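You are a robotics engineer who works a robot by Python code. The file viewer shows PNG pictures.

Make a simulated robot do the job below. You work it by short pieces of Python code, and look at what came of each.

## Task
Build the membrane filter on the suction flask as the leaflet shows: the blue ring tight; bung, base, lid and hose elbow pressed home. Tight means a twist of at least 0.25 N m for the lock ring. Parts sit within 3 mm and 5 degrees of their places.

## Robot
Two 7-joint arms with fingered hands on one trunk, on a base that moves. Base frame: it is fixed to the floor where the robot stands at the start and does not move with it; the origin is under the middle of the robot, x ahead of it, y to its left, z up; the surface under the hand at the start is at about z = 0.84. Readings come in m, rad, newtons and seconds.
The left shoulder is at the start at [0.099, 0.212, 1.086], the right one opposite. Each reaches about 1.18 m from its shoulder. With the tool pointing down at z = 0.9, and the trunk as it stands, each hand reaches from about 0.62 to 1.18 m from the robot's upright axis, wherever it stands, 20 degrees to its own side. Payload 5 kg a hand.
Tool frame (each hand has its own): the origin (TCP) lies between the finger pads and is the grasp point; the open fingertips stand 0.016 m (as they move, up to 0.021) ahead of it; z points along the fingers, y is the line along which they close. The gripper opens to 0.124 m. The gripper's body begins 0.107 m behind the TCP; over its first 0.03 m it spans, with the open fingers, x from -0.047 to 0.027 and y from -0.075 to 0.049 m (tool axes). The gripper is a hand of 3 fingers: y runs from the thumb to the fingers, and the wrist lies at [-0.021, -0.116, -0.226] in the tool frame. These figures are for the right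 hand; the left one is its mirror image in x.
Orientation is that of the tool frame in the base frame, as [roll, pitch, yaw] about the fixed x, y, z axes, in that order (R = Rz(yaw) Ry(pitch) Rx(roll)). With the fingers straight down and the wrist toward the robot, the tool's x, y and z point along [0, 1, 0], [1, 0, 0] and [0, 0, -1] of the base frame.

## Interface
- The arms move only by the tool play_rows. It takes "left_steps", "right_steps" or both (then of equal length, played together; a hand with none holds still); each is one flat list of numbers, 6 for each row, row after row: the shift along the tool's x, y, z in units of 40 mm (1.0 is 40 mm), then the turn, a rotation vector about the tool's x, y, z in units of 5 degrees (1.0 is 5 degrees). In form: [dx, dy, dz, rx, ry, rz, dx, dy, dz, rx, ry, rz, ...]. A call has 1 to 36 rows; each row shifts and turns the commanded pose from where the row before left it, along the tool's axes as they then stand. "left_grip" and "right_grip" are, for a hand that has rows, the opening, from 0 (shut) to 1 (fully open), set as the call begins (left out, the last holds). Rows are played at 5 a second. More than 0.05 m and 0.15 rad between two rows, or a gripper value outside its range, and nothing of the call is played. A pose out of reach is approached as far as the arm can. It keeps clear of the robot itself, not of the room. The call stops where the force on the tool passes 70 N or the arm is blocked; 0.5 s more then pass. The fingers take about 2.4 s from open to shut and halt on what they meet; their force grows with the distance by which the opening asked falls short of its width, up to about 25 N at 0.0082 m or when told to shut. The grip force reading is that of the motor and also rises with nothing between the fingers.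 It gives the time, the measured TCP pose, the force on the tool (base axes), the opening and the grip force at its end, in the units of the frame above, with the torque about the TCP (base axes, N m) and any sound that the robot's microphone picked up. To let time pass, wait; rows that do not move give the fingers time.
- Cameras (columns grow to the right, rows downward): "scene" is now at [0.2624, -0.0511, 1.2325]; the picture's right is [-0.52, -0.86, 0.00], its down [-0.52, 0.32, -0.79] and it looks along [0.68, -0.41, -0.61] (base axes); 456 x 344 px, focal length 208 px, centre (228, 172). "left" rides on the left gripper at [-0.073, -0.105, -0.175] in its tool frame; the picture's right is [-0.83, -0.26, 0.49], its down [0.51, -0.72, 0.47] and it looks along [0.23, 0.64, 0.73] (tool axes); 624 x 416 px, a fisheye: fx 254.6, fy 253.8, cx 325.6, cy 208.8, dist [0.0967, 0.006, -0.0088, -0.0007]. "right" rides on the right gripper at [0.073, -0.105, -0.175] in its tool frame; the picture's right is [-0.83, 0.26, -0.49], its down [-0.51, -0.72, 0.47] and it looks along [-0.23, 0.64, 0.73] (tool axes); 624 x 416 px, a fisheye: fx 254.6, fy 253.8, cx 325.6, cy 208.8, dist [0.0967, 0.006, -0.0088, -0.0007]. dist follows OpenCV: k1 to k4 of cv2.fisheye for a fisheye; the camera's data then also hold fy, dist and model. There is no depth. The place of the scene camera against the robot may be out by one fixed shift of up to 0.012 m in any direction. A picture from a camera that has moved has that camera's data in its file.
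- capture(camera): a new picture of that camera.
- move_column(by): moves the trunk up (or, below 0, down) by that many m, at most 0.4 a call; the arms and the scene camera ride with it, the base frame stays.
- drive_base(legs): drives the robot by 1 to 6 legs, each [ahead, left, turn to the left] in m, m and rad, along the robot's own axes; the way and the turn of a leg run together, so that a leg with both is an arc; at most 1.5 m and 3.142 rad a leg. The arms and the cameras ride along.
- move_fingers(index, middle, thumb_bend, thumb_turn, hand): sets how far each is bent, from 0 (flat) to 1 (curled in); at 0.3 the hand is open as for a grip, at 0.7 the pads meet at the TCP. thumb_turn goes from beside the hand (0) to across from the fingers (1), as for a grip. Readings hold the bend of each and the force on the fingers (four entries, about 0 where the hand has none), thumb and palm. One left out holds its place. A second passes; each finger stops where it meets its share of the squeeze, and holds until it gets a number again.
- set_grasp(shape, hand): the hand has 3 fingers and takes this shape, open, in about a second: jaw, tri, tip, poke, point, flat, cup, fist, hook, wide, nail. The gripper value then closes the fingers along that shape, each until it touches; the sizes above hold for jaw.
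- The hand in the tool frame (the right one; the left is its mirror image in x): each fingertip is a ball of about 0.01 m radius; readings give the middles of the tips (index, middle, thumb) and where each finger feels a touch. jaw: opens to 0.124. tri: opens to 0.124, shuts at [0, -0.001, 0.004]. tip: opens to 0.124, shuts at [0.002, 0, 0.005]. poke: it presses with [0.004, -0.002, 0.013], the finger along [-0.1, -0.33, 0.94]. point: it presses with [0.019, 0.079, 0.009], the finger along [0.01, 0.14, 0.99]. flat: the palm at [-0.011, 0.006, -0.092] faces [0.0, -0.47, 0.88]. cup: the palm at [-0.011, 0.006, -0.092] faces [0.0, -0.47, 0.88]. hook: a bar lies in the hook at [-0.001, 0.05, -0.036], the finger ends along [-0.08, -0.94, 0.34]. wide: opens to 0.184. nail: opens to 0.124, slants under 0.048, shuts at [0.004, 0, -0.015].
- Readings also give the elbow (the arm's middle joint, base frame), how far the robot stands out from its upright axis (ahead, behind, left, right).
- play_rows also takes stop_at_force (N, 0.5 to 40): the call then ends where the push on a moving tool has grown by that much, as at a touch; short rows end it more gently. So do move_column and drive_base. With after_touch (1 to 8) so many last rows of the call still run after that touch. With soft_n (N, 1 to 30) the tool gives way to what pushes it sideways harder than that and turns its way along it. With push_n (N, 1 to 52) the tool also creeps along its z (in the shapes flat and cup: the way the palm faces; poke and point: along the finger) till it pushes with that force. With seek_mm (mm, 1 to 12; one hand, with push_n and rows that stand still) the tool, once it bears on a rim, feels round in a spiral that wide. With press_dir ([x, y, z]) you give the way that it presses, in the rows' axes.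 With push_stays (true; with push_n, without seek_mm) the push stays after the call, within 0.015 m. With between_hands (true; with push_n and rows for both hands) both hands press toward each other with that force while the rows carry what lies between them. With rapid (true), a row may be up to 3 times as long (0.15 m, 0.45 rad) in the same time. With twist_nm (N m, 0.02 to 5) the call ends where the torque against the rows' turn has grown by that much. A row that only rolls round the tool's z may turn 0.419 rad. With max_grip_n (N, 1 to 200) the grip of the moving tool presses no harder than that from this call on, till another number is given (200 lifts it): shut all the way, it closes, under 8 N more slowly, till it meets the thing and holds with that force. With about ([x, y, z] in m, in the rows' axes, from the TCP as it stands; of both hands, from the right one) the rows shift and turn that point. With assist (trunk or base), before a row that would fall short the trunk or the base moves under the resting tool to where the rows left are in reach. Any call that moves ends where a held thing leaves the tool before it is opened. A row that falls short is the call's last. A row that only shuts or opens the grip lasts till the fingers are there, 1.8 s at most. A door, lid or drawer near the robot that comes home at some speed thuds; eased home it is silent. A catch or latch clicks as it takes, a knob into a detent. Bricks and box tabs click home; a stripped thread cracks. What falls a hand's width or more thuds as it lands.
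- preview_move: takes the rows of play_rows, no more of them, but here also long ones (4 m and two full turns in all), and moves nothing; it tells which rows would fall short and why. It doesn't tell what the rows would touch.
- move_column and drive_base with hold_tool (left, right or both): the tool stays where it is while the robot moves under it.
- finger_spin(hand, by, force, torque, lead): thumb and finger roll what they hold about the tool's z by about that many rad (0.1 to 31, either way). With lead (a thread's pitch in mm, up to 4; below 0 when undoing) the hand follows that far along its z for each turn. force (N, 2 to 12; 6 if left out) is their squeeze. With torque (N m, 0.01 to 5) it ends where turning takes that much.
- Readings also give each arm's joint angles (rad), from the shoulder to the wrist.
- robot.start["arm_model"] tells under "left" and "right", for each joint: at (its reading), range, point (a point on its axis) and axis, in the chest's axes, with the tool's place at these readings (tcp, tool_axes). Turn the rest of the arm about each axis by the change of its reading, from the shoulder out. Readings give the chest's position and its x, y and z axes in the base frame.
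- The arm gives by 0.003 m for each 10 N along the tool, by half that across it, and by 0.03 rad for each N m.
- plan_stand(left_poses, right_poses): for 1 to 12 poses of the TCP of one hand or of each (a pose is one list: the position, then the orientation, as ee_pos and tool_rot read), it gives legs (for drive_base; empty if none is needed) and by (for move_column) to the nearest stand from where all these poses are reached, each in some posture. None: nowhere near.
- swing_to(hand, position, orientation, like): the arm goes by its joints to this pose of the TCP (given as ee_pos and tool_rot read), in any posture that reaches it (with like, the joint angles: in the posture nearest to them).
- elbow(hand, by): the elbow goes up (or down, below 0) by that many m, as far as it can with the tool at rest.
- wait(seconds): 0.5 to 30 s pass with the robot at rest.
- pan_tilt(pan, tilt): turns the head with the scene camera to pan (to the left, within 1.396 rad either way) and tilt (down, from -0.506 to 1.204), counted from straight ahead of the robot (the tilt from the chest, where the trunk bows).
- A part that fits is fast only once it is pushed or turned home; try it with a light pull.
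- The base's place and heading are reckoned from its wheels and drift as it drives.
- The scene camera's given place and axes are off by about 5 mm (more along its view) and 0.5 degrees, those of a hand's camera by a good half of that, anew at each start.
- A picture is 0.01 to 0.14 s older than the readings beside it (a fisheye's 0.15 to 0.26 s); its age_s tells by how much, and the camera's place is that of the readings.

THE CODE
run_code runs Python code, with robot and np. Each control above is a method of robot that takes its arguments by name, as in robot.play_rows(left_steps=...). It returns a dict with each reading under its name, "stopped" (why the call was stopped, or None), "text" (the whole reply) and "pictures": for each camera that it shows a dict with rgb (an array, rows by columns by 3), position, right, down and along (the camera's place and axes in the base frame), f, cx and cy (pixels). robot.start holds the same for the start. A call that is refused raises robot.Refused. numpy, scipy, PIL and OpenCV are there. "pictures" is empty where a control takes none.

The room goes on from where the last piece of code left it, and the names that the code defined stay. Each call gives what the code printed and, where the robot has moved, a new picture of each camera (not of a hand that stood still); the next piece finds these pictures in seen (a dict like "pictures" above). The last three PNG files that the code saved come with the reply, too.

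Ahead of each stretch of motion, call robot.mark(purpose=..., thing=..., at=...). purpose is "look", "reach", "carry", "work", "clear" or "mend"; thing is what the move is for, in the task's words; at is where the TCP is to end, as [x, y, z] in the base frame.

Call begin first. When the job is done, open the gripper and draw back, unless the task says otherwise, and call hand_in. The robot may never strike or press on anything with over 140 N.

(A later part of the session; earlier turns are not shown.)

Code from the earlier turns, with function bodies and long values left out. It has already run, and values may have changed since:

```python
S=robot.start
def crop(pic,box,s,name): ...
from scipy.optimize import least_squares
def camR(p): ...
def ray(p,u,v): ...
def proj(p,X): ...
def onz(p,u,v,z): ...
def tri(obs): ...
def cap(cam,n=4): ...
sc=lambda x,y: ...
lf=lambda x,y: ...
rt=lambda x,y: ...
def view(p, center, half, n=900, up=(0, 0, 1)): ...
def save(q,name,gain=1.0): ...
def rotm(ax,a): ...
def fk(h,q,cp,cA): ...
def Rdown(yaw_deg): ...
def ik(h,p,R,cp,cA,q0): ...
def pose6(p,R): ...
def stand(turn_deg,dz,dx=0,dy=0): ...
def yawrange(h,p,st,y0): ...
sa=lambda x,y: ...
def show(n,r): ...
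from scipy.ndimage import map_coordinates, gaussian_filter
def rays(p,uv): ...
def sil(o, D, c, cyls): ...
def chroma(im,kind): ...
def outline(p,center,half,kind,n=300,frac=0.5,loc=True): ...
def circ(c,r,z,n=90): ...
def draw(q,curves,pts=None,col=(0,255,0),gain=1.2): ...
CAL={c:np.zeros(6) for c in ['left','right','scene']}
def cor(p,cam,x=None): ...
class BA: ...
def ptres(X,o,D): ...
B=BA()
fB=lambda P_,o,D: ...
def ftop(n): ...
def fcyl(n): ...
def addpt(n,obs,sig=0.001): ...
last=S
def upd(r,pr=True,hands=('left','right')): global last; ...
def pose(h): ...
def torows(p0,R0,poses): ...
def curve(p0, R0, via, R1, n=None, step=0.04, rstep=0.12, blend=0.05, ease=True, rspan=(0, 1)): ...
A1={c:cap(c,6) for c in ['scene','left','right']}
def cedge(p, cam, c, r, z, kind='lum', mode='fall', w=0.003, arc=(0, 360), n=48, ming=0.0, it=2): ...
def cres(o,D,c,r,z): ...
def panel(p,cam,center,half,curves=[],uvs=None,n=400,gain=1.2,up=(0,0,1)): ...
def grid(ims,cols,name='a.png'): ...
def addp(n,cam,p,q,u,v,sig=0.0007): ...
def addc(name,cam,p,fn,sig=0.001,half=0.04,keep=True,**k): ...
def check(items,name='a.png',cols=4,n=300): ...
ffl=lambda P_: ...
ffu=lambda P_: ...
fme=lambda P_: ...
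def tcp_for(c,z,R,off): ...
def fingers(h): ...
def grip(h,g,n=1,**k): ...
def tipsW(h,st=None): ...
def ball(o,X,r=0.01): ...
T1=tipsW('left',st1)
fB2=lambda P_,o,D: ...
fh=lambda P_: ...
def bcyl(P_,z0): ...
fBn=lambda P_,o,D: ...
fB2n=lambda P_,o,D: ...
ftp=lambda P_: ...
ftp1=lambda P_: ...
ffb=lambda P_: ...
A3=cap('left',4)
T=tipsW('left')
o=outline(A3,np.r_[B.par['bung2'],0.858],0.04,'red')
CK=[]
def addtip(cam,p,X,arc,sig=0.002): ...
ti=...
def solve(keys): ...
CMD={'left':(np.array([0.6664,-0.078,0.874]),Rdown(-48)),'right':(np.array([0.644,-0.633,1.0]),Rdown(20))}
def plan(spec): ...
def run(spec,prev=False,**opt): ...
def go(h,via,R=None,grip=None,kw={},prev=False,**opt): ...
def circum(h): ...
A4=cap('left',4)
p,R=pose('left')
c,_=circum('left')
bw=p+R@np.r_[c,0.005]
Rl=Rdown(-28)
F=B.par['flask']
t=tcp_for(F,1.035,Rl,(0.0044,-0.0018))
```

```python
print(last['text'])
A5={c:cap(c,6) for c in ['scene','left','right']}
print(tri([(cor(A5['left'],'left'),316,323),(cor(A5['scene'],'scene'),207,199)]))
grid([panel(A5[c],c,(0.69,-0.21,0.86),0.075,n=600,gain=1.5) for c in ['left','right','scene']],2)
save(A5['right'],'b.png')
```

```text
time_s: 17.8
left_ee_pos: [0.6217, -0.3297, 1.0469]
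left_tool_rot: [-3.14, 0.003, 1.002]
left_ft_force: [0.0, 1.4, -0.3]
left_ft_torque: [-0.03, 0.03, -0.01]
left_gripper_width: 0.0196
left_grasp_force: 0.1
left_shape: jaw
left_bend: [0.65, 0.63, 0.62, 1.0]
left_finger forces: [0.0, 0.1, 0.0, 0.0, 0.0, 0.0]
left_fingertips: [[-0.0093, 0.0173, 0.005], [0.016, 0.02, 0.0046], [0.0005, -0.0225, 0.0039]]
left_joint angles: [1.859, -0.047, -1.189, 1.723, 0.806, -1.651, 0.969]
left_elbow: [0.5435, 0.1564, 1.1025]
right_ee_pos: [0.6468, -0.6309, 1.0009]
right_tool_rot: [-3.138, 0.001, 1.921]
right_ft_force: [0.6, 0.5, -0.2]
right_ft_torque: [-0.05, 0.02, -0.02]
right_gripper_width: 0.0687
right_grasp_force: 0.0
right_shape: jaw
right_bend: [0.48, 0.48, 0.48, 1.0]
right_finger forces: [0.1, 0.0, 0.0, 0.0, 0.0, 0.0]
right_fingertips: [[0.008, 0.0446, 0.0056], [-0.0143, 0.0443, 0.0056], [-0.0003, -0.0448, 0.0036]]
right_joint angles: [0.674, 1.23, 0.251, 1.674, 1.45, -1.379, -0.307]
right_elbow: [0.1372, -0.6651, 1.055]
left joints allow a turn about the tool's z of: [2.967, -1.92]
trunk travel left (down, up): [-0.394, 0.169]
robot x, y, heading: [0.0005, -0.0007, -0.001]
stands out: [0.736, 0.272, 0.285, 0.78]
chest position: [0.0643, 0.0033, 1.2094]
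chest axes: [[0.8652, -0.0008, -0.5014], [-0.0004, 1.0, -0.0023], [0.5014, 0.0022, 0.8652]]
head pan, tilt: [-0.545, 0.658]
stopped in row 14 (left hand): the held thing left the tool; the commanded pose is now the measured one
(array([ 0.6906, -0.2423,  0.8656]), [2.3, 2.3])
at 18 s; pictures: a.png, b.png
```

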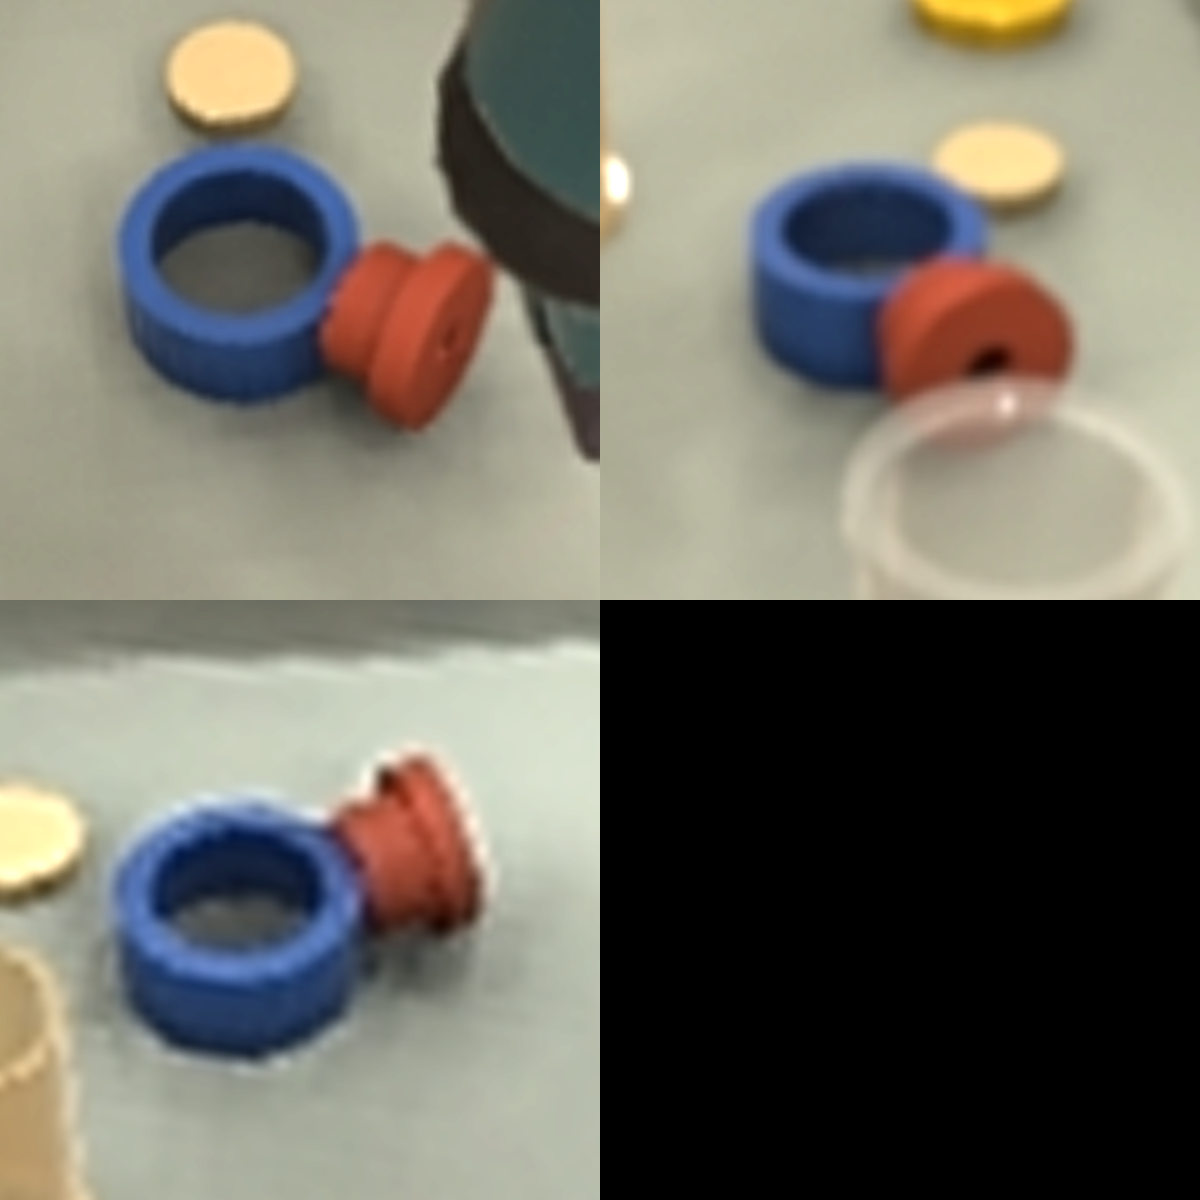

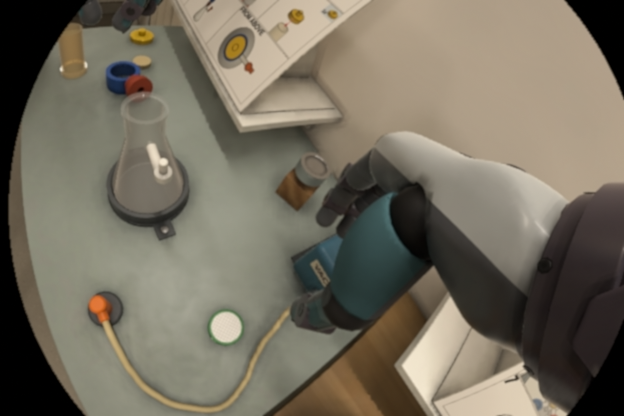

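```python
print({k:v for k,v in last.items() if k not in S and k!='pictures'})
TR=tipsW('right')
ims=[panel(A5['left'],'left',pose('right')[0]+[0,0,.04],0.085,[ball(A5['left']['position'],x,.0095) for x in TR],n=700,gain=1.6),
panel(A5['scene'],'scene',pose('right')[0]+[0,0,.06],0.12,[ball(A5['scene']['position'],x,.0095) for x in TR],n=700,gain=1.6)]
grid(ims,2)
grid([panel(A4,'left',bw,0.035,[],n=800,gain=2.0)],1,'b.png')
```

```text
{"left joints allow a turn about the tool's z of": [2.967, -1.92], "right joints allow a turn about the tool's z of": [1.745, -2.618], 'left_mean force': [0.1, -0.11, 0.31], 'right_mean force': [0.0, 0.1, 0.02], 'left_touch': [[-0.0067, 0.0173, 0.0048], [0.0145, 0.02, 0.0065], [0.0016, -0.0241, 0.0059]], 'stopped in row 14 (left hand)': 'the held thing left the tool; the commanded pose is now the measured one'}
at 18 s; pictures: a.png, b.png
```

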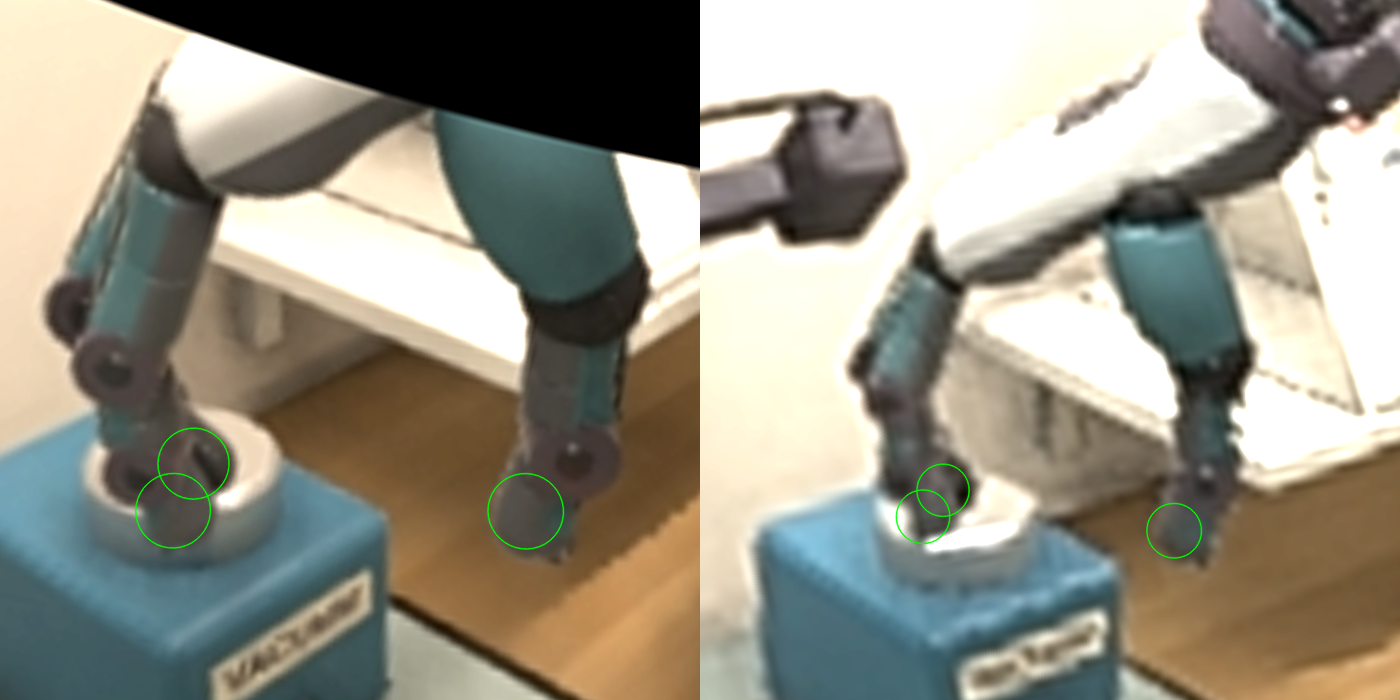

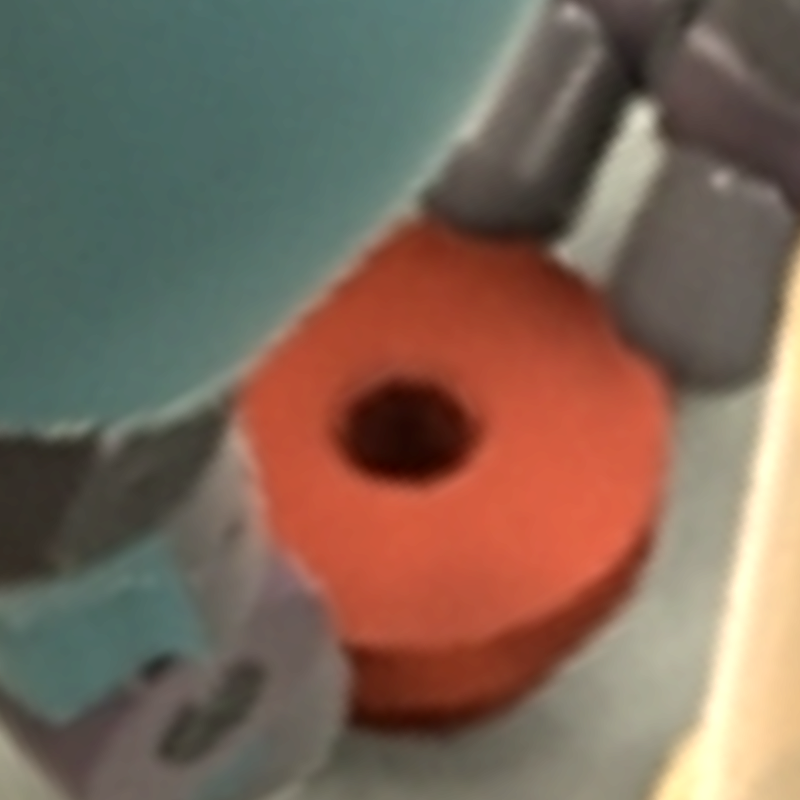

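```python
def axR(az,el):
    a=np.array([np.cos(el)*np.cos(az),np.cos(el)*np.sin(az),np.sin(el)]); e1=np.array([-np.sin(az),np.cos(az),0]); return np.stack([e1,np.cross(a,e1),a],1)
def prof(P_,n=10):
    R,H=P_['bung'][2:4]; r2,t,r3,r4=P_['bsh']
    return [(R+(r2-R)*s,-t*s) for s in np.linspace(0,1,n)]+[(r3+(r4-r3)*s,-t-(H-t)*s) for s in np.linspace(0,1,n)]
def gsil(o,D,c,M,pr):
    # general solid of revolution as union of short cylinders in its own frame
    o2=(o-c)@M; D2=D@M; D2=D2.copy(); D2[np.abs(D2[:,2])<1e-4,2]=1e-4; best=np.full(len(D),1e9)
    a=np.linspace(0,2*np.pi,120,endpoint=False)
    n=len(pr)//2
    from scipy.spatial import ConvexHull
    d0=D2.mean(0); d0/=np.linalg.norm(d0); e=np.cross(d0,[.3,.2,1]); e/=np.linalg.norm(e); f=np.cross(d0,e); dist=np.linalg.norm(o2)
    pp=lambda X:np.stack([X@e,X@f],1)/(X@d0)[:,None]*dist
    q=pp(D2)
    for seg in [(pr[0],pr[n-1]),(pr[n],pr[-1])]:
        X=np.vstack([np.stack([r*np.cos(a),r*np.sin(a),np.full(len(a),z)],1) for r,z in seg])-o2
        eq=ConvexHull(pp(X)).equations; best=np.minimum(best,(q@eq[:,:2].T+eq[:,2]).max(1))
    return best
def gcirc(c,M,r,z,n=90):
    a=np.linspace(0,2*np.pi,n); return np.stack([r*np.cos(a),r*np.sin(a),np.full(n,z)],1)@M.T+c
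def outl(p,cam,center,half,kind,**k):
    pc=cor(p,cam); o=outline(pc,center,half,kind,**k); uv=proj(pc,o['o']+o['D']*.3); o['D']=rays(p,uv); o['uv']=uv; return o
oL=outl(A5['left'],'left',(0.69,-0.243,0.862),0.04,'red'); oS=outl(A5['scene'],'scene',(0.69,-0.243,0.862),0.04,'red'); oR=outl(A5['right'],'right',(0.69,-0.243,0.862),0.04,'red')
B.add('lie',[0.69,-0.255,0.864,np.radians(-100),np.radians(15)])
fl=lambda P_,o,D:gsil(o,D,P_['lie'][:3],axR(*P_['lie'][3:]),prof(P_))
B.ob('lie','left',A5['left'],oL['D'],fl,.001); B.ob('lie','scene',A5['scene'],oS['D'],fl,.002); kR=oR['pts'][:,1]<175; B.ob('lie','right',A5['right'],oR['D'][kR],fl,.0015)
B.add('ring2',[0.70,-0.19])
fr2=lambda P_:np.r_[P_['ring2'],P_['tz'][0]+P_['ring'][3],P_['ring'][2]]
B.par['ring2']=onz(cor(A5['left'],'left'),303,346,0.872)[:2]
CK=[]
addc('ring2','left',A5['left'],fr2,kind='blue',mode='fall',w=0.006,arc=(130,280),half=.04)
addc('ring2','right',A5['right'],fr2,kind='blue',mode='fall',w=0.008,arc=(170,280),half=.04,sig=.0015)
addc('flask','left',A5['left'],ffl,mode='ridge',w=0.004,half=.035)
solve(['bung','bsh','lie','ring2','tz','flask','left','right'])
L=B.par['lie']; M=axR(*L[3:]); pr=prof(B.par); print(np.degrees(L[3:]))
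cv=[gcirc(L[:3],M,*pr[i]) for i in (0,9,10,19)]; print('lowest',[c[:,2].min() for c in cv])
grid([panel(A5[c],c,L[:3]-M[:,2]*.012,0.04,k,o['uv'] if not k else None,n=400,gain=1.5) for k in ([],cv) for c,o in [('left',oL),('right',oR),('scene',oS)]],3)
check(CK,'b.png',3,400)
```

```text
bung [ 0.6732 -0.008   0.0231  0.0249  0.018   0.012 ] [   0.5    0.4    0.1    0.4 1000.     4. ]
bsh [0.0218 0.0089 0.0167 0.0161] [0.2 0.6 0.8 0.2]
lie [ 0.695  -0.2494  0.8674 -1.572   0.1498] [ 0.6  0.6  1.4 13.1 13.2]
ring2 [ 0.6892 -0.1938] [1.  1.5]
tz [0.8423] [1.3]
flask [ 0.6206 -0.417   0.9876  0.0203] [0.7 0.5 1.5 0.1]
left [ 0.0007 -0.0015  0.0021 -0.0007  0.0038 -0.0062] [0.6 0.8 1.  1.8 1.3 0.9]
right [ 0.0025 -0.0005  0.0012 -0.0033  0.0047 -0.0032] [1.  1.2 1.5 2.  2.  1. ]
[-90.0665   8.5811]
lowest [np.float64(0.844530312737194), np.float64(0.8444965693654847), np.float64(0.8495006171340629), np.float64(0.8477384985108315)]
at 18 s; pictures: a.png, b.png
```

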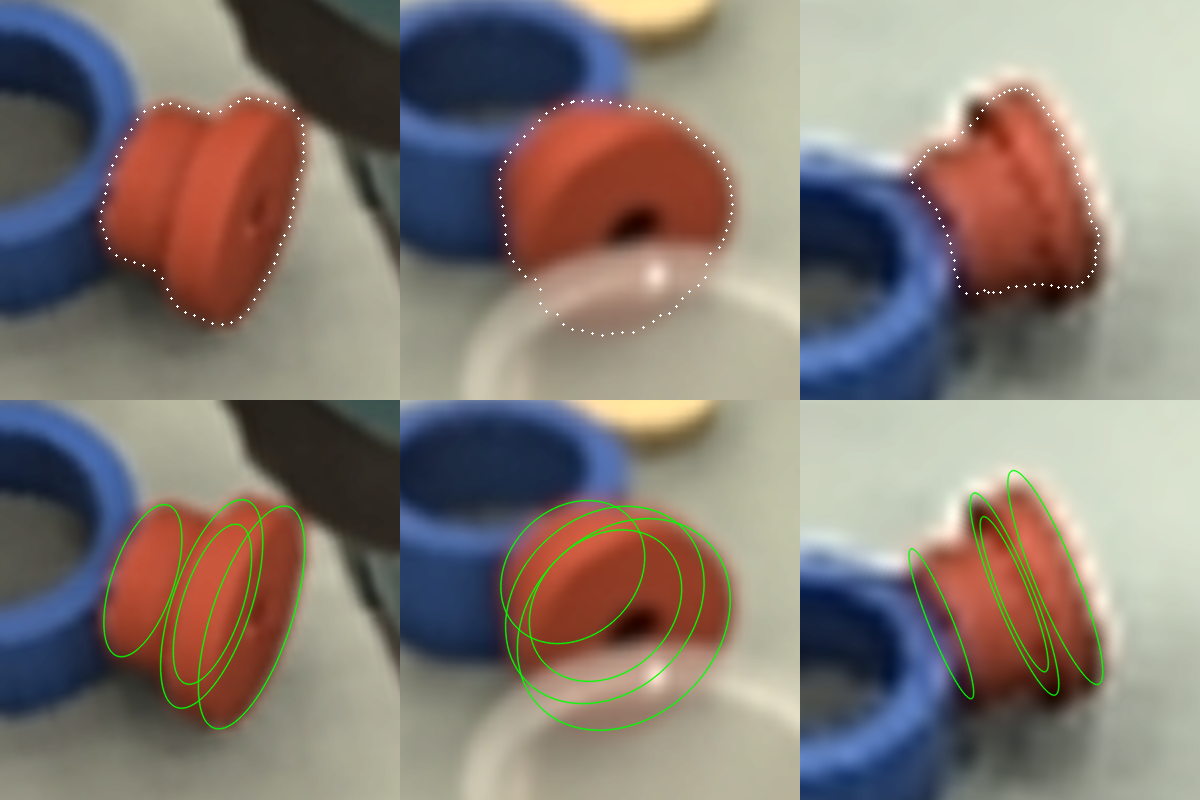

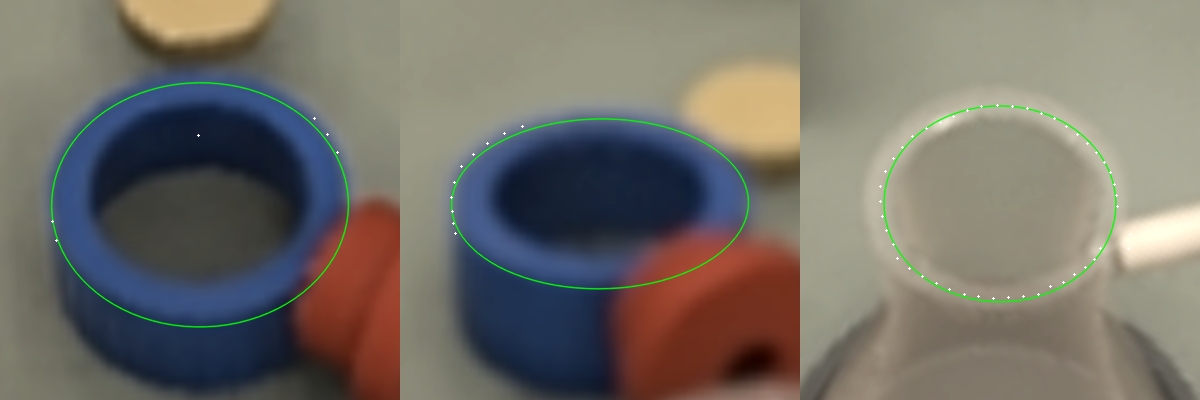

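```python
def fingers(h):
    print('  tips',last[h+'_fingertips'],'ff',last[h+'_finger forces'],'bend',last[h+'_bend'],'touch',lastraw.get(h+'_touch'))
_upd=upd
def upd(r,pr=True,hands=('left','right')):
    global lastraw; lastraw=r; return _upd(r,pr,hands)
robot.mark(purpose='mend',thing='bung',at=[0.695,-0.245,0.87])
r=upd(robot.set_grasp(shape='tip',hand='left'),hands=('left',)); fingers('left')
def lean(head,deg):
    # fingers down with heading head, then the hand leans toward tool +x by deg (about the pinch line)
    return Rdown(head)@rotm([0,1,0],np.radians(-deg))
print(lean(0,60))
```

```text
stopped: None t 19.1
  left [ 0.6212 -0.333   1.0466] head -32.6 tilt 0.21 F [-0.4, -0.4, -0.2] T [0.01, 0.0, -0.06] w 0.1129 g 0.0
  tips [[-0.0014, 0.0651, 0.0057], [0.0127, -0.0059, -0.0529], [0.0006, -0.0692, 0.0026]] ff [0.1, 0.0, 0.0, 0.0, 0.0, 0.1] bend [0.32, 0.92, 0.33, 0.98] touch None
[[ 0.     1.     0.   ]
 [ 0.5    0.    -0.866]
 [-0.866  0.    -0.5  ]]
at 19 s; pictures: scene, left
```

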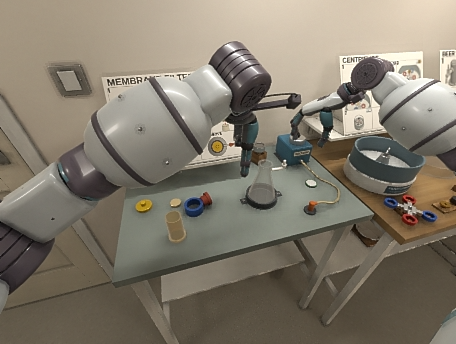

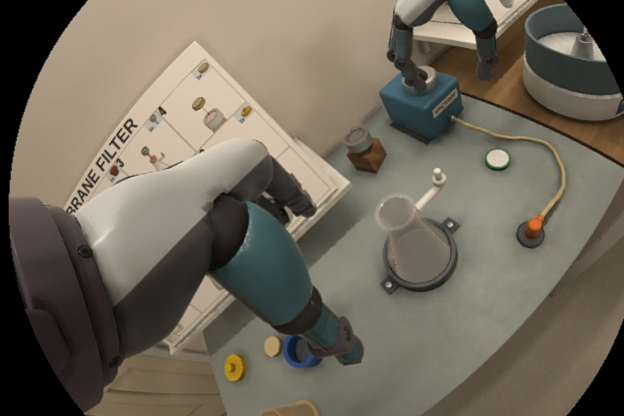

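```python
CMD['left']=pose('left')
def previewposes(h,poses):
    print(robot.preview_move(**{h+'_steps':torows(*CMD[h],poses)})['text'])
pin=np.array([0.695,-0.245,0.866]); Rp=lean(0,-10); F=B.par['flask']
previewposes('left',[(pin+[0,0,.05],Rp),(pin,Rp),(pin+[0,0,.1],lean(0,15)),(np.array([0.66,-0.33,1.03]),lean(-5,45)),(np.r_[F[:2],1.03],lean(-10,70)),(np.r_[F[:2],0.995],lean(-10,70))])
t=pin-Rp@np.array([0,0,0.004])
go('left',[(0.69,-0.255,1.0),t-Rp[:,2]*0.04],Rp,grip=0.52,kw=dict(step=0.03,blend=0.05,rspan=(0,0.8)))
fingers('left')
```

```text
every row is in reach
left fingertips at the last pose, as now bent (base frame): [[0.688, -0.432, 0.994], [0.625, -0.359, 1.002], [0.549, -0.406, 0.994]]
stopped: None t 24.3
  left [ 0.6955 -0.2532  0.9085] head -0.1 tilt 10.03 F [0.0, 0.4, 0.7] T [-0.01, 0.03, 0.03] w 0.0638 g 0.1
  | left joints allow a turn about the tool's z of: [3.142, -1.396]
  err mm [ 0.5 -0.6 -0.8]
  tips [[0.0003, 0.0422, 0.0052], [0.0131, -0.0047, -0.0568], [0.0001, -0.0423, 0.0041]] ff [0.1, 0.0, 0.1, 0.0, 0.0, 0.0] bend [0.49, 0.93, 0.49, 1.0] touch None
at 24 s; pictures: scene, left
```

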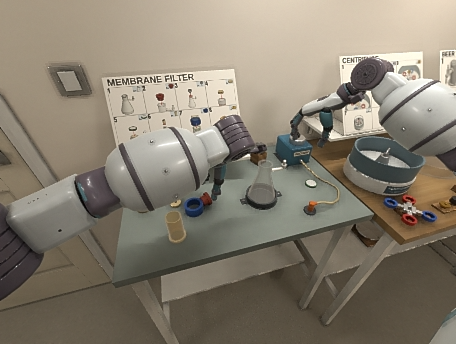

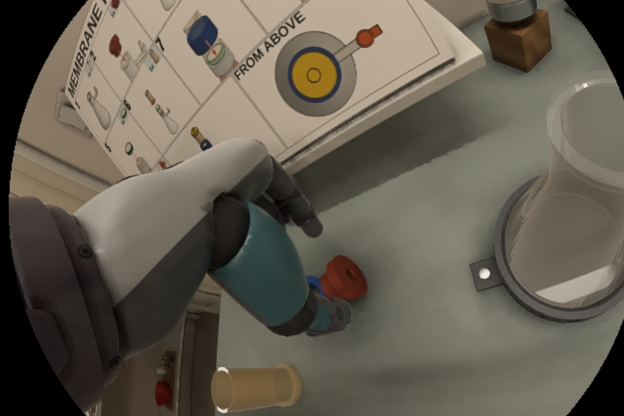

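```python
A6={c:cap(c,5) for c in ['left','right']}
B.obs=[o for o in B.obs if o[0]!='ring2']; B.pri['ring2']=(np.array([.692,-.193]),np.array(.01))
o6=outl(A6['left'],'left',B.par['lie'][:3]+[0,.008,0],0.04,'red'); k6=~((o6['pts'][:,0]<125)&(o6['pts'][:,1]>140))
B.ob('lie','left',A6['left'],o6['D'][k6],fl,.0007)
T=tipsW('left'); ti=addtip('left',A6['left'],T[0],(-80,100))
solve(['bung','bsh','lie','tz','flask','left','right'])
L=B.par['lie']; M=axR(*L[3:]); pr=prof(B.par); print(np.degrees(L[3:]))
cv=[gcirc(L[:3],M,*pr[i]) for i in (0,9,10,19)]; print('lowest',[c[:,2].min() for c in cv])
F=B.par['flask']
grid([panel(A6['left'],'left',L[:3]-M[:,2]*.012,0.04,[],o6['uv'][k6],n=600,gain=1.7),panel(A6['left'],'left',L[:3]+[0,0,.015],0.055,cv+[ball(A6['left']['position'],x,.009) for x in T],n=600,gain=1.7),
 panel(A6['left'],'left',F[:3],0.04,[circ(F,.023,.99),circ(F,.018,.99)],n=600,gain=1.5),panel(A6['left'],'left',(0.80,-0.33,1.0),0.12,[],n=600,gain=1.3)],2)
```

```text
bung [ 0.6747 -0.0094  0.0231  0.025   0.018   0.012 ] [   0.4    0.3    0.1    0.4 1000.     4. ]
bsh [0.0218 0.0087 0.0164 0.016 ] [0.2 0.6 0.8 0.2]
lie [ 0.6957 -0.2516  0.8639 -1.5578  0.1517] [ 0.5  0.5  1.1 12.  11.5]
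tz [0.8394] [1.1]
flask [ 0.6218 -0.4185  0.9849  0.0203] [0.7 0.5 1.3 0.1]
left [ 0.0006 -0.0015  0.0052  0.0005  0.0086 -0.0071] [0.6 0.6 0.9 1.5 1.2 0.9]
right [ 0.0021  0.0016  0.0044 -0.0017  0.0056 -0.0031] [1.  1.2 1.4 2.  2.1 1. ]
[-89.2528   8.6907]
lowest [np.float64(0.8410289725816812), np.float64(0.8410043651196487), np.float64(0.846294199963432), np.float64(0.8442402906131498)]
at 24 s; pictures: a.png
```

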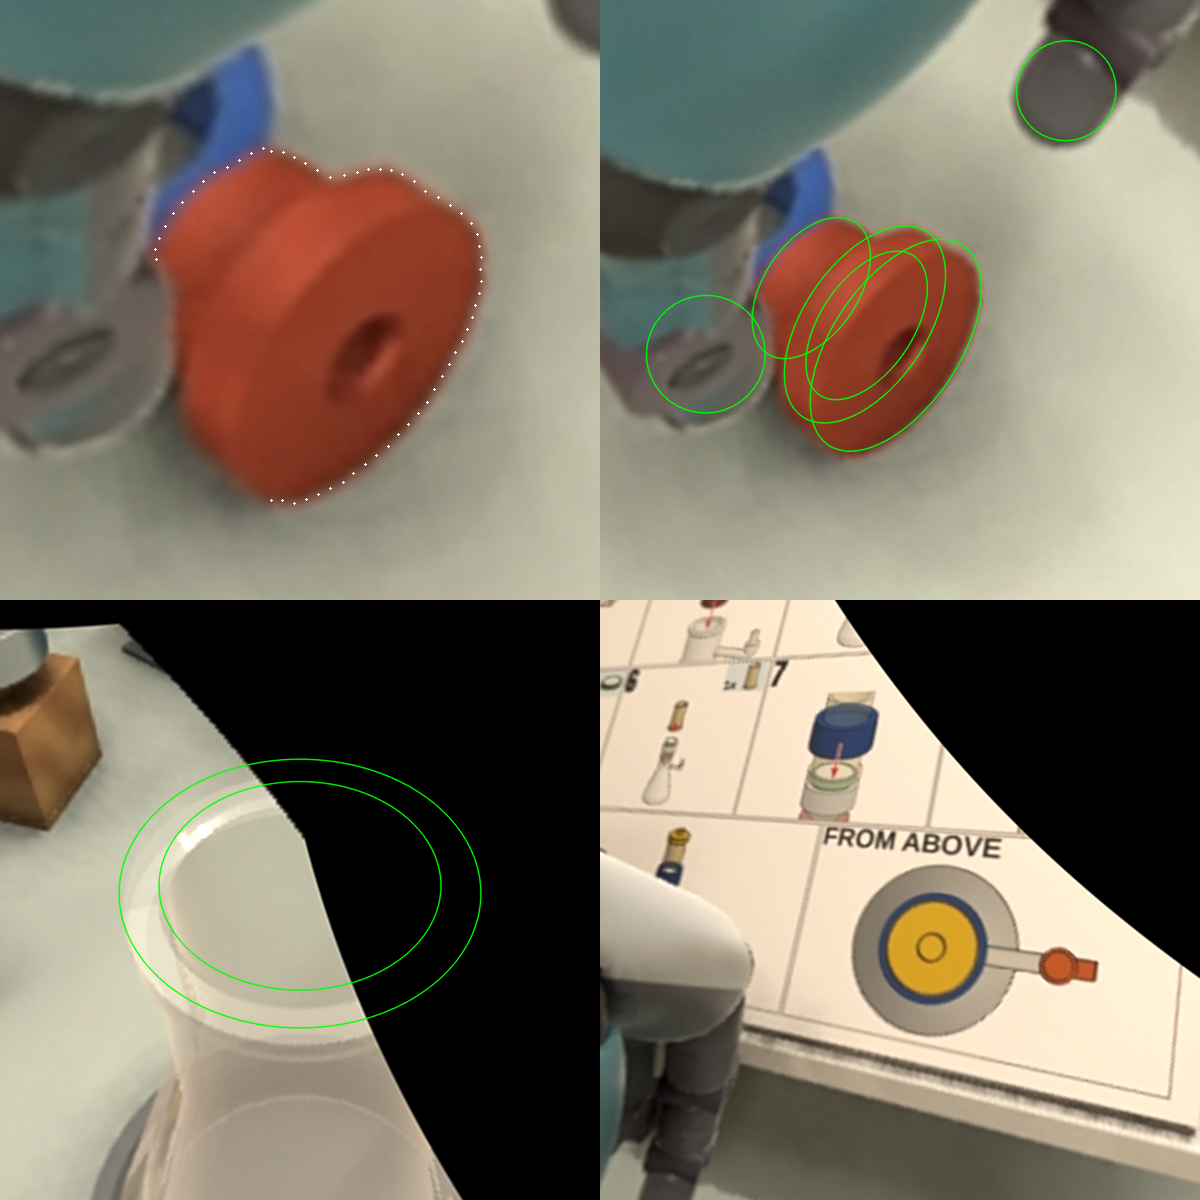

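```python
pin=np.array([0.6956,-0.2472,0.8638]); t=pin-Rp@np.array([0,0,0.0046])
go('left',[t],Rp,kw=dict(step=0.015))
grip('left',0.0420/0.124,2,max_grip_n=12)
print(tipsW('left'))
A7={c:cap(c,3) for c in ['left','right']}
grid([panel(A7[c],c,pin,0.04,k,n=600,gain=1.7) for c,k in [('left',cv),('right',cv)]],2)
```

```text
stopped: None t 25.7
  left [ 0.6955 -0.249   0.8684] head 0.2 tilt 9.97 F [-0.6, -0.1, -0.3] T [-0.03, -0.01, -0.01] w 0.0638 g 0.1
  | left joints allow a turn about the tool's z of: [3.316, -1.396]
  err mm [-0.1 -1.   0.1]
stopped: None t 26.9
  left [ 0.6951 -0.2491  0.8684] head 0.0 tilt 9.97 F [-0.4, 0.1, -0.2] T [0.0, 0.01, 0.02] w 0.0422 g 0.0
  | left joints allow a turn about the tool's z of: [3.316, -1.396]
  tips [[-0.0013, 0.03, 0.0051], [0.0131, -0.0042, -0.0565], [-0.0001, -0.0331, 0.0035]] ff [0.3, 0.1, 0.1, 0.1, 0.8, 0.0] bend [0.56, 0.93, 0.56, 1.0] touch [[-0.0013, 0.0221, 0.0049], None, [0.0002, -0.0222, 0.0038]]
[[ 0.7251 -0.2495  0.8631]
 [ 0.691  -0.246   0.9263]
 [ 0.662  -0.2486  0.865 ]]
at 27 s; pictures: scene, left, a.png
```

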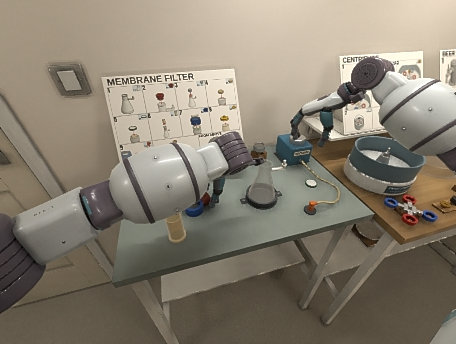

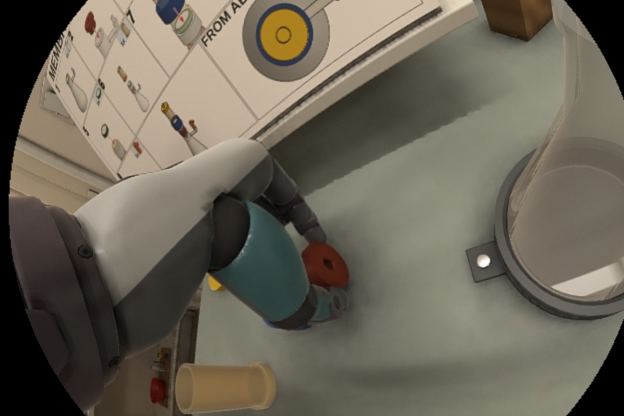

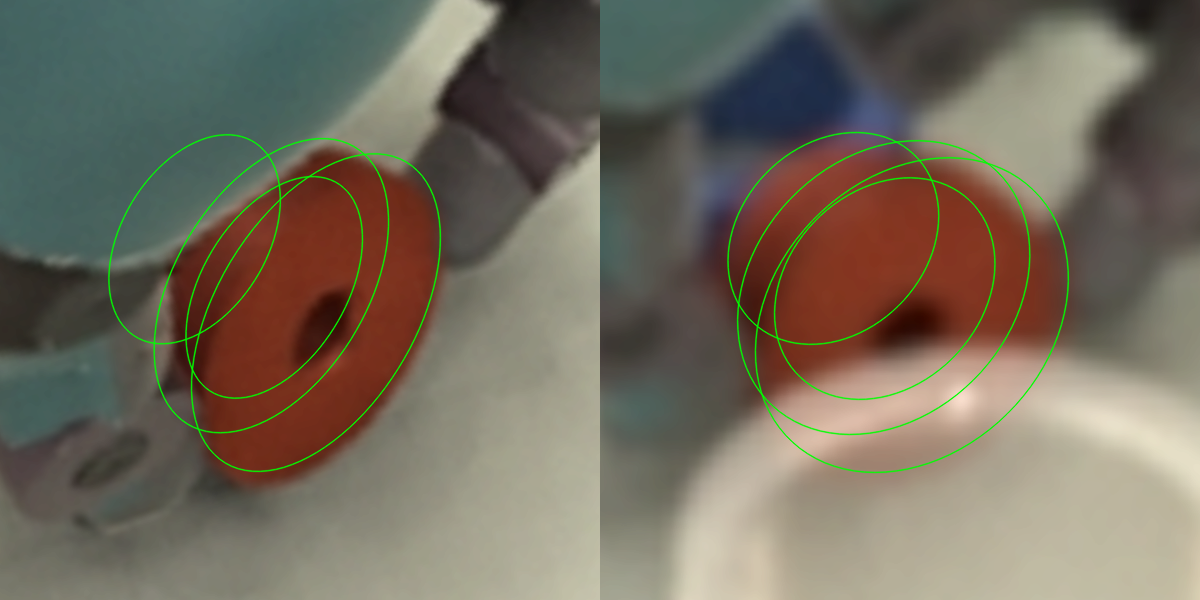

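```python
grip('left',0.0380/0.124,2,max_grip_n=14)
p0=CMD['left'][0]
go('left',[p0+[0,-0.003,0.008]],kw=dict(n=2)); fingers('left')
A8=cap('left',2)
upd(robot.wait(seconds=2.0),hands=('left',)); fingers('left')
A9=cap('left',2)
c=pose('left')[0]
grid([panel(a,'left',c,0.04,[],n=600,gain=1.7) for a in (A8,A9)],2)
```

```text
stopped: None t 28.1
  left [ 0.6952 -0.249   0.8684] head 0.0 tilt 9.97 F [-0.4, -0.5, -0.2] T [0.01, -0.01, 0.03] w 0.0392 g 5.8
  | left joints allow a turn about the tool's z of: [3.316, -1.396]
  tips [[-0.0001, 0.0288, 0.0051], [0.0127, -0.0056, -0.0682], [0.0008, -0.0311, 0.0027]] ff [6.2, 0.0, 0.1, 0.0, 6.1, 0.1] bend [0.57, 0.99, 0.57, 1.0] touch [[-0.0008, 0.0217, 0.0053], None, [-0.0004, -0.0227, 0.0038]]
stopped: None t 29.0
  left [ 0.6936 -0.2511  0.8767] head 0.0 tilt 9.97 F [0.4, -0.8, -0.5] T [0.02, 0.01, -0.01] w 0.0389 g 5.3
  | left joints allow a turn about the tool's z of: [3.316, -1.396]
  err mm [-2.  -0.1  0.4]
  tips [[-0.0001, 0.0288, 0.0051], [0.0136, -0.0031, -0.071], [0.0008, -0.0311, 0.0027]] ff [5.9, 0.0, 0.0, 0.0, 5.8, 0.0] bend [0.56, 1.0, 0.57, 1.0] touch [[-0.0011, 0.0224, 0.005], None, [0.0008, -0.0237, 0.0038]]
stopped: None t 31.0
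  left [ 0.6937 -0.251   0.8767] head 0.0 tilt 9.97 F [-0.6, 0.0, -0.3] T [0.03, 0.01, -0.01] w 0.0395 g 5.6
  tips [[-0.0001, 0.0288, 0.0051], [0.0125, -0.0029, -0.0691], [0.0001, -0.0316, 0.0031]] ff [4.8, 0.0, 0.0, 0.0, 4.9, 0.0] bend [0.57, 1.0, 0.57, 1.0] touch [[-0.0012, 0.0213, 0.0051], None, [-0.0002, -0.0228, 0.0045]]
at 31 s; pictures: scene, left, a.png
```

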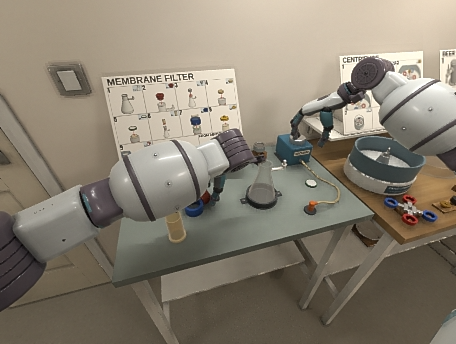

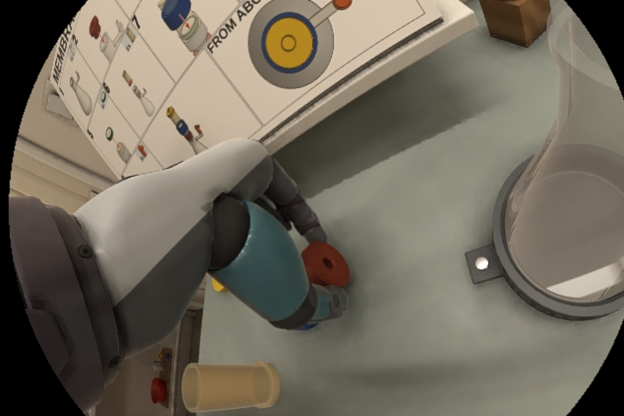

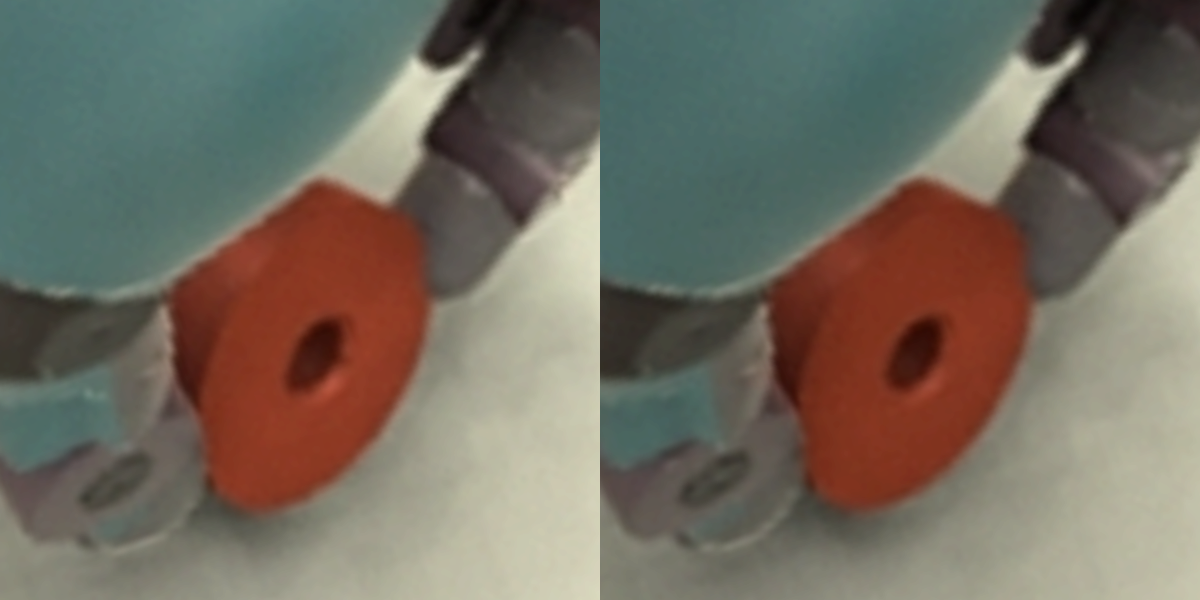

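```python
grip('left',0.0345/0.124,3,max_grip_n=14)
A10={c:cap(c,4) for c in ['left','right']}
def fitpose(obs,x0,fn,pri=None):
    def f(x):
        out=[fn(x,cor(p,cam)['position'],rays(cor(p,cam),uv),*ex)/sg for p,cam,uv,sg,*ex in obs]
        if pri is not None: out.append(pri(x))
        return np.concatenate(out)
    r=least_squares(f,x0,loss='soft_l1',x_scale=.001); print('fit',r.x,'+-',np.sqrt(np.diag(np.linalg.pinv(r.jac.T@r.jac))).round(4),'rms',np.sqrt(np.mean(r.fun**2)).round(2)); return r.x
c=pose('left')[0]
o=outl(A10['left'],'left',c+[0,0,-.004],0.04,'red'); pts=o['pts']
k=(pts[:,0]>128)&~((pts[:,1]<110)&(pts[:,0]<165))&~((pts[:,0]>190)&(pts[:,1]<140))
T=tipsW('left'); mid=(T[0]+T[2])/2; print(mid)
x=fitpose([(A10['left'],'left',o['uv'][k],.0005)],np.r_[mid+[0,-.004,0],np.radians([-90,9])],lambda x,o,D:gsil(o,D,x[:3],axR(*x[3:]),prof(B.par)),
  lambda x:np.r_[(x[0]-mid[0])/.0005,(x[2]-mid[2])/.0015,(x[1]-mid[1]+.004)/.002])
print(np.degrees(x[3:])); M=axR(*x[3:]); cv=[gcirc(x[:3],M,*pr[i]) for i in (0,9,10,19)]
grid([panel(A10['left'],'left',c,0.04,cv,o['uv'][k],n=600,gain=1.7),panel(A10['right'],'right',c,0.04,cv,n=600,gain=1.7)],2)
```

```text
stopped: None t 32.2
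  left [ 0.6937 -0.251   0.8767] head 0.0 tilt 9.97 F [-0.7, -0.2, -0.1] T [-0.01, -0.01, -0.01] w 0.0381 g 11.0
  | left joints allow a turn about the tool's z of: [3.316, -1.396]
  tips [[-0.0001, 0.0288, 0.0051], [0.013, -0.0027, -0.0708], [0.0003, -0.032, 0.0034]] ff [11.4, 0.0, 0.0, 0.0, 11.3, 0.0] bend [0.57, 1.0, 0.57, 1.0] touch [[-0.001, 0.0222, 0.0044], None, [0.0, -0.0221, 0.0037]]
[ 0.6921 -0.2502  0.8725]
fit [ 0.692  -0.2556  0.8707 -1.5797  0.2138] +- [0.0005 0.001  0.0008 0.031  0.0427] rms 0.37
[-90.5102  12.2502]
at 32 s; pictures: scene, a.png
```

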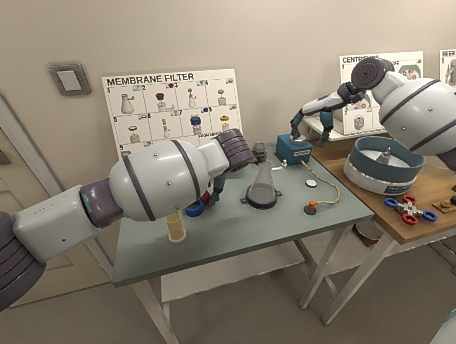

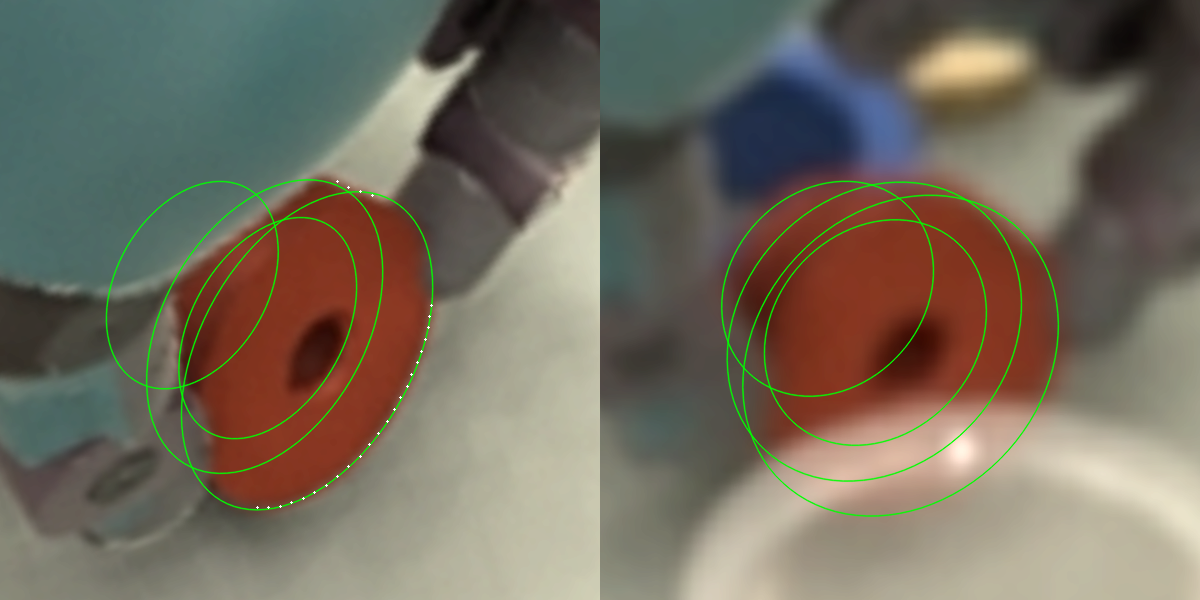

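```python
bt=np.array([-0.0043,-0.0017,0.0038]); Rf=lean(-10,71); F=B.par['flask']
t=np.r_[F[:2],1.030]-Rf@bt
robot.mark(purpose='carry',thing='bung',at=t.tolist())
via=[(0.69,-0.255,1.0),(0.64,-0.38,1.05),t]; kw=dict(step=0.025,rstep=0.1,blend=0.05,rspan=(0.12,0.92))
go('left',via,Rf,kw=kw,prev=True)
go('left',via,Rf,kw=kw); fingers('left')
A11={c:cap(c,4) for c in ['left','right','scene']}
grid([panel(A11[c],c,np.r_[F[:2],1.005],0.05,[circ(F,.023,.987)],n=600,gain=1.4) for c in ['left','right','scene']],2)
```

```text
20 rows: every row is in reach
left fingertips at the last pose, as now bent (base frame): [[0.651, -0.423, 1.026], [0.633, -0.343, 1.038], [0.593, -0.411, 1.026]]
stopped: None t 36.7
  left [ 0.625  -0.4146  1.0276] head -10.0 tilt 70.99 F [-1.4, 0.7, 0.3] T [-0.01, 0.01, -0.01] w 0.038 g 11.6
  | left joints allow a turn about the tool's z of: [6.109, -2.094]
  err mm [ 0.7 -0.7  0.4]
  tips [[-0.0001, 0.0288, 0.0051], [0.013, -0.0027, -0.0708], [0.0003, -0.032, 0.0034]] ff [11.3, 0.0, 0.1, 0.1, 11.3, 0.0] bend [0.57, 1.0, 0.57, 1.0] touch [[-0.0008, 0.0225, 0.0055], None, [0.0004, -0.022, 0.0044]]
at 37 s; pictures: scene, left, a.png
```

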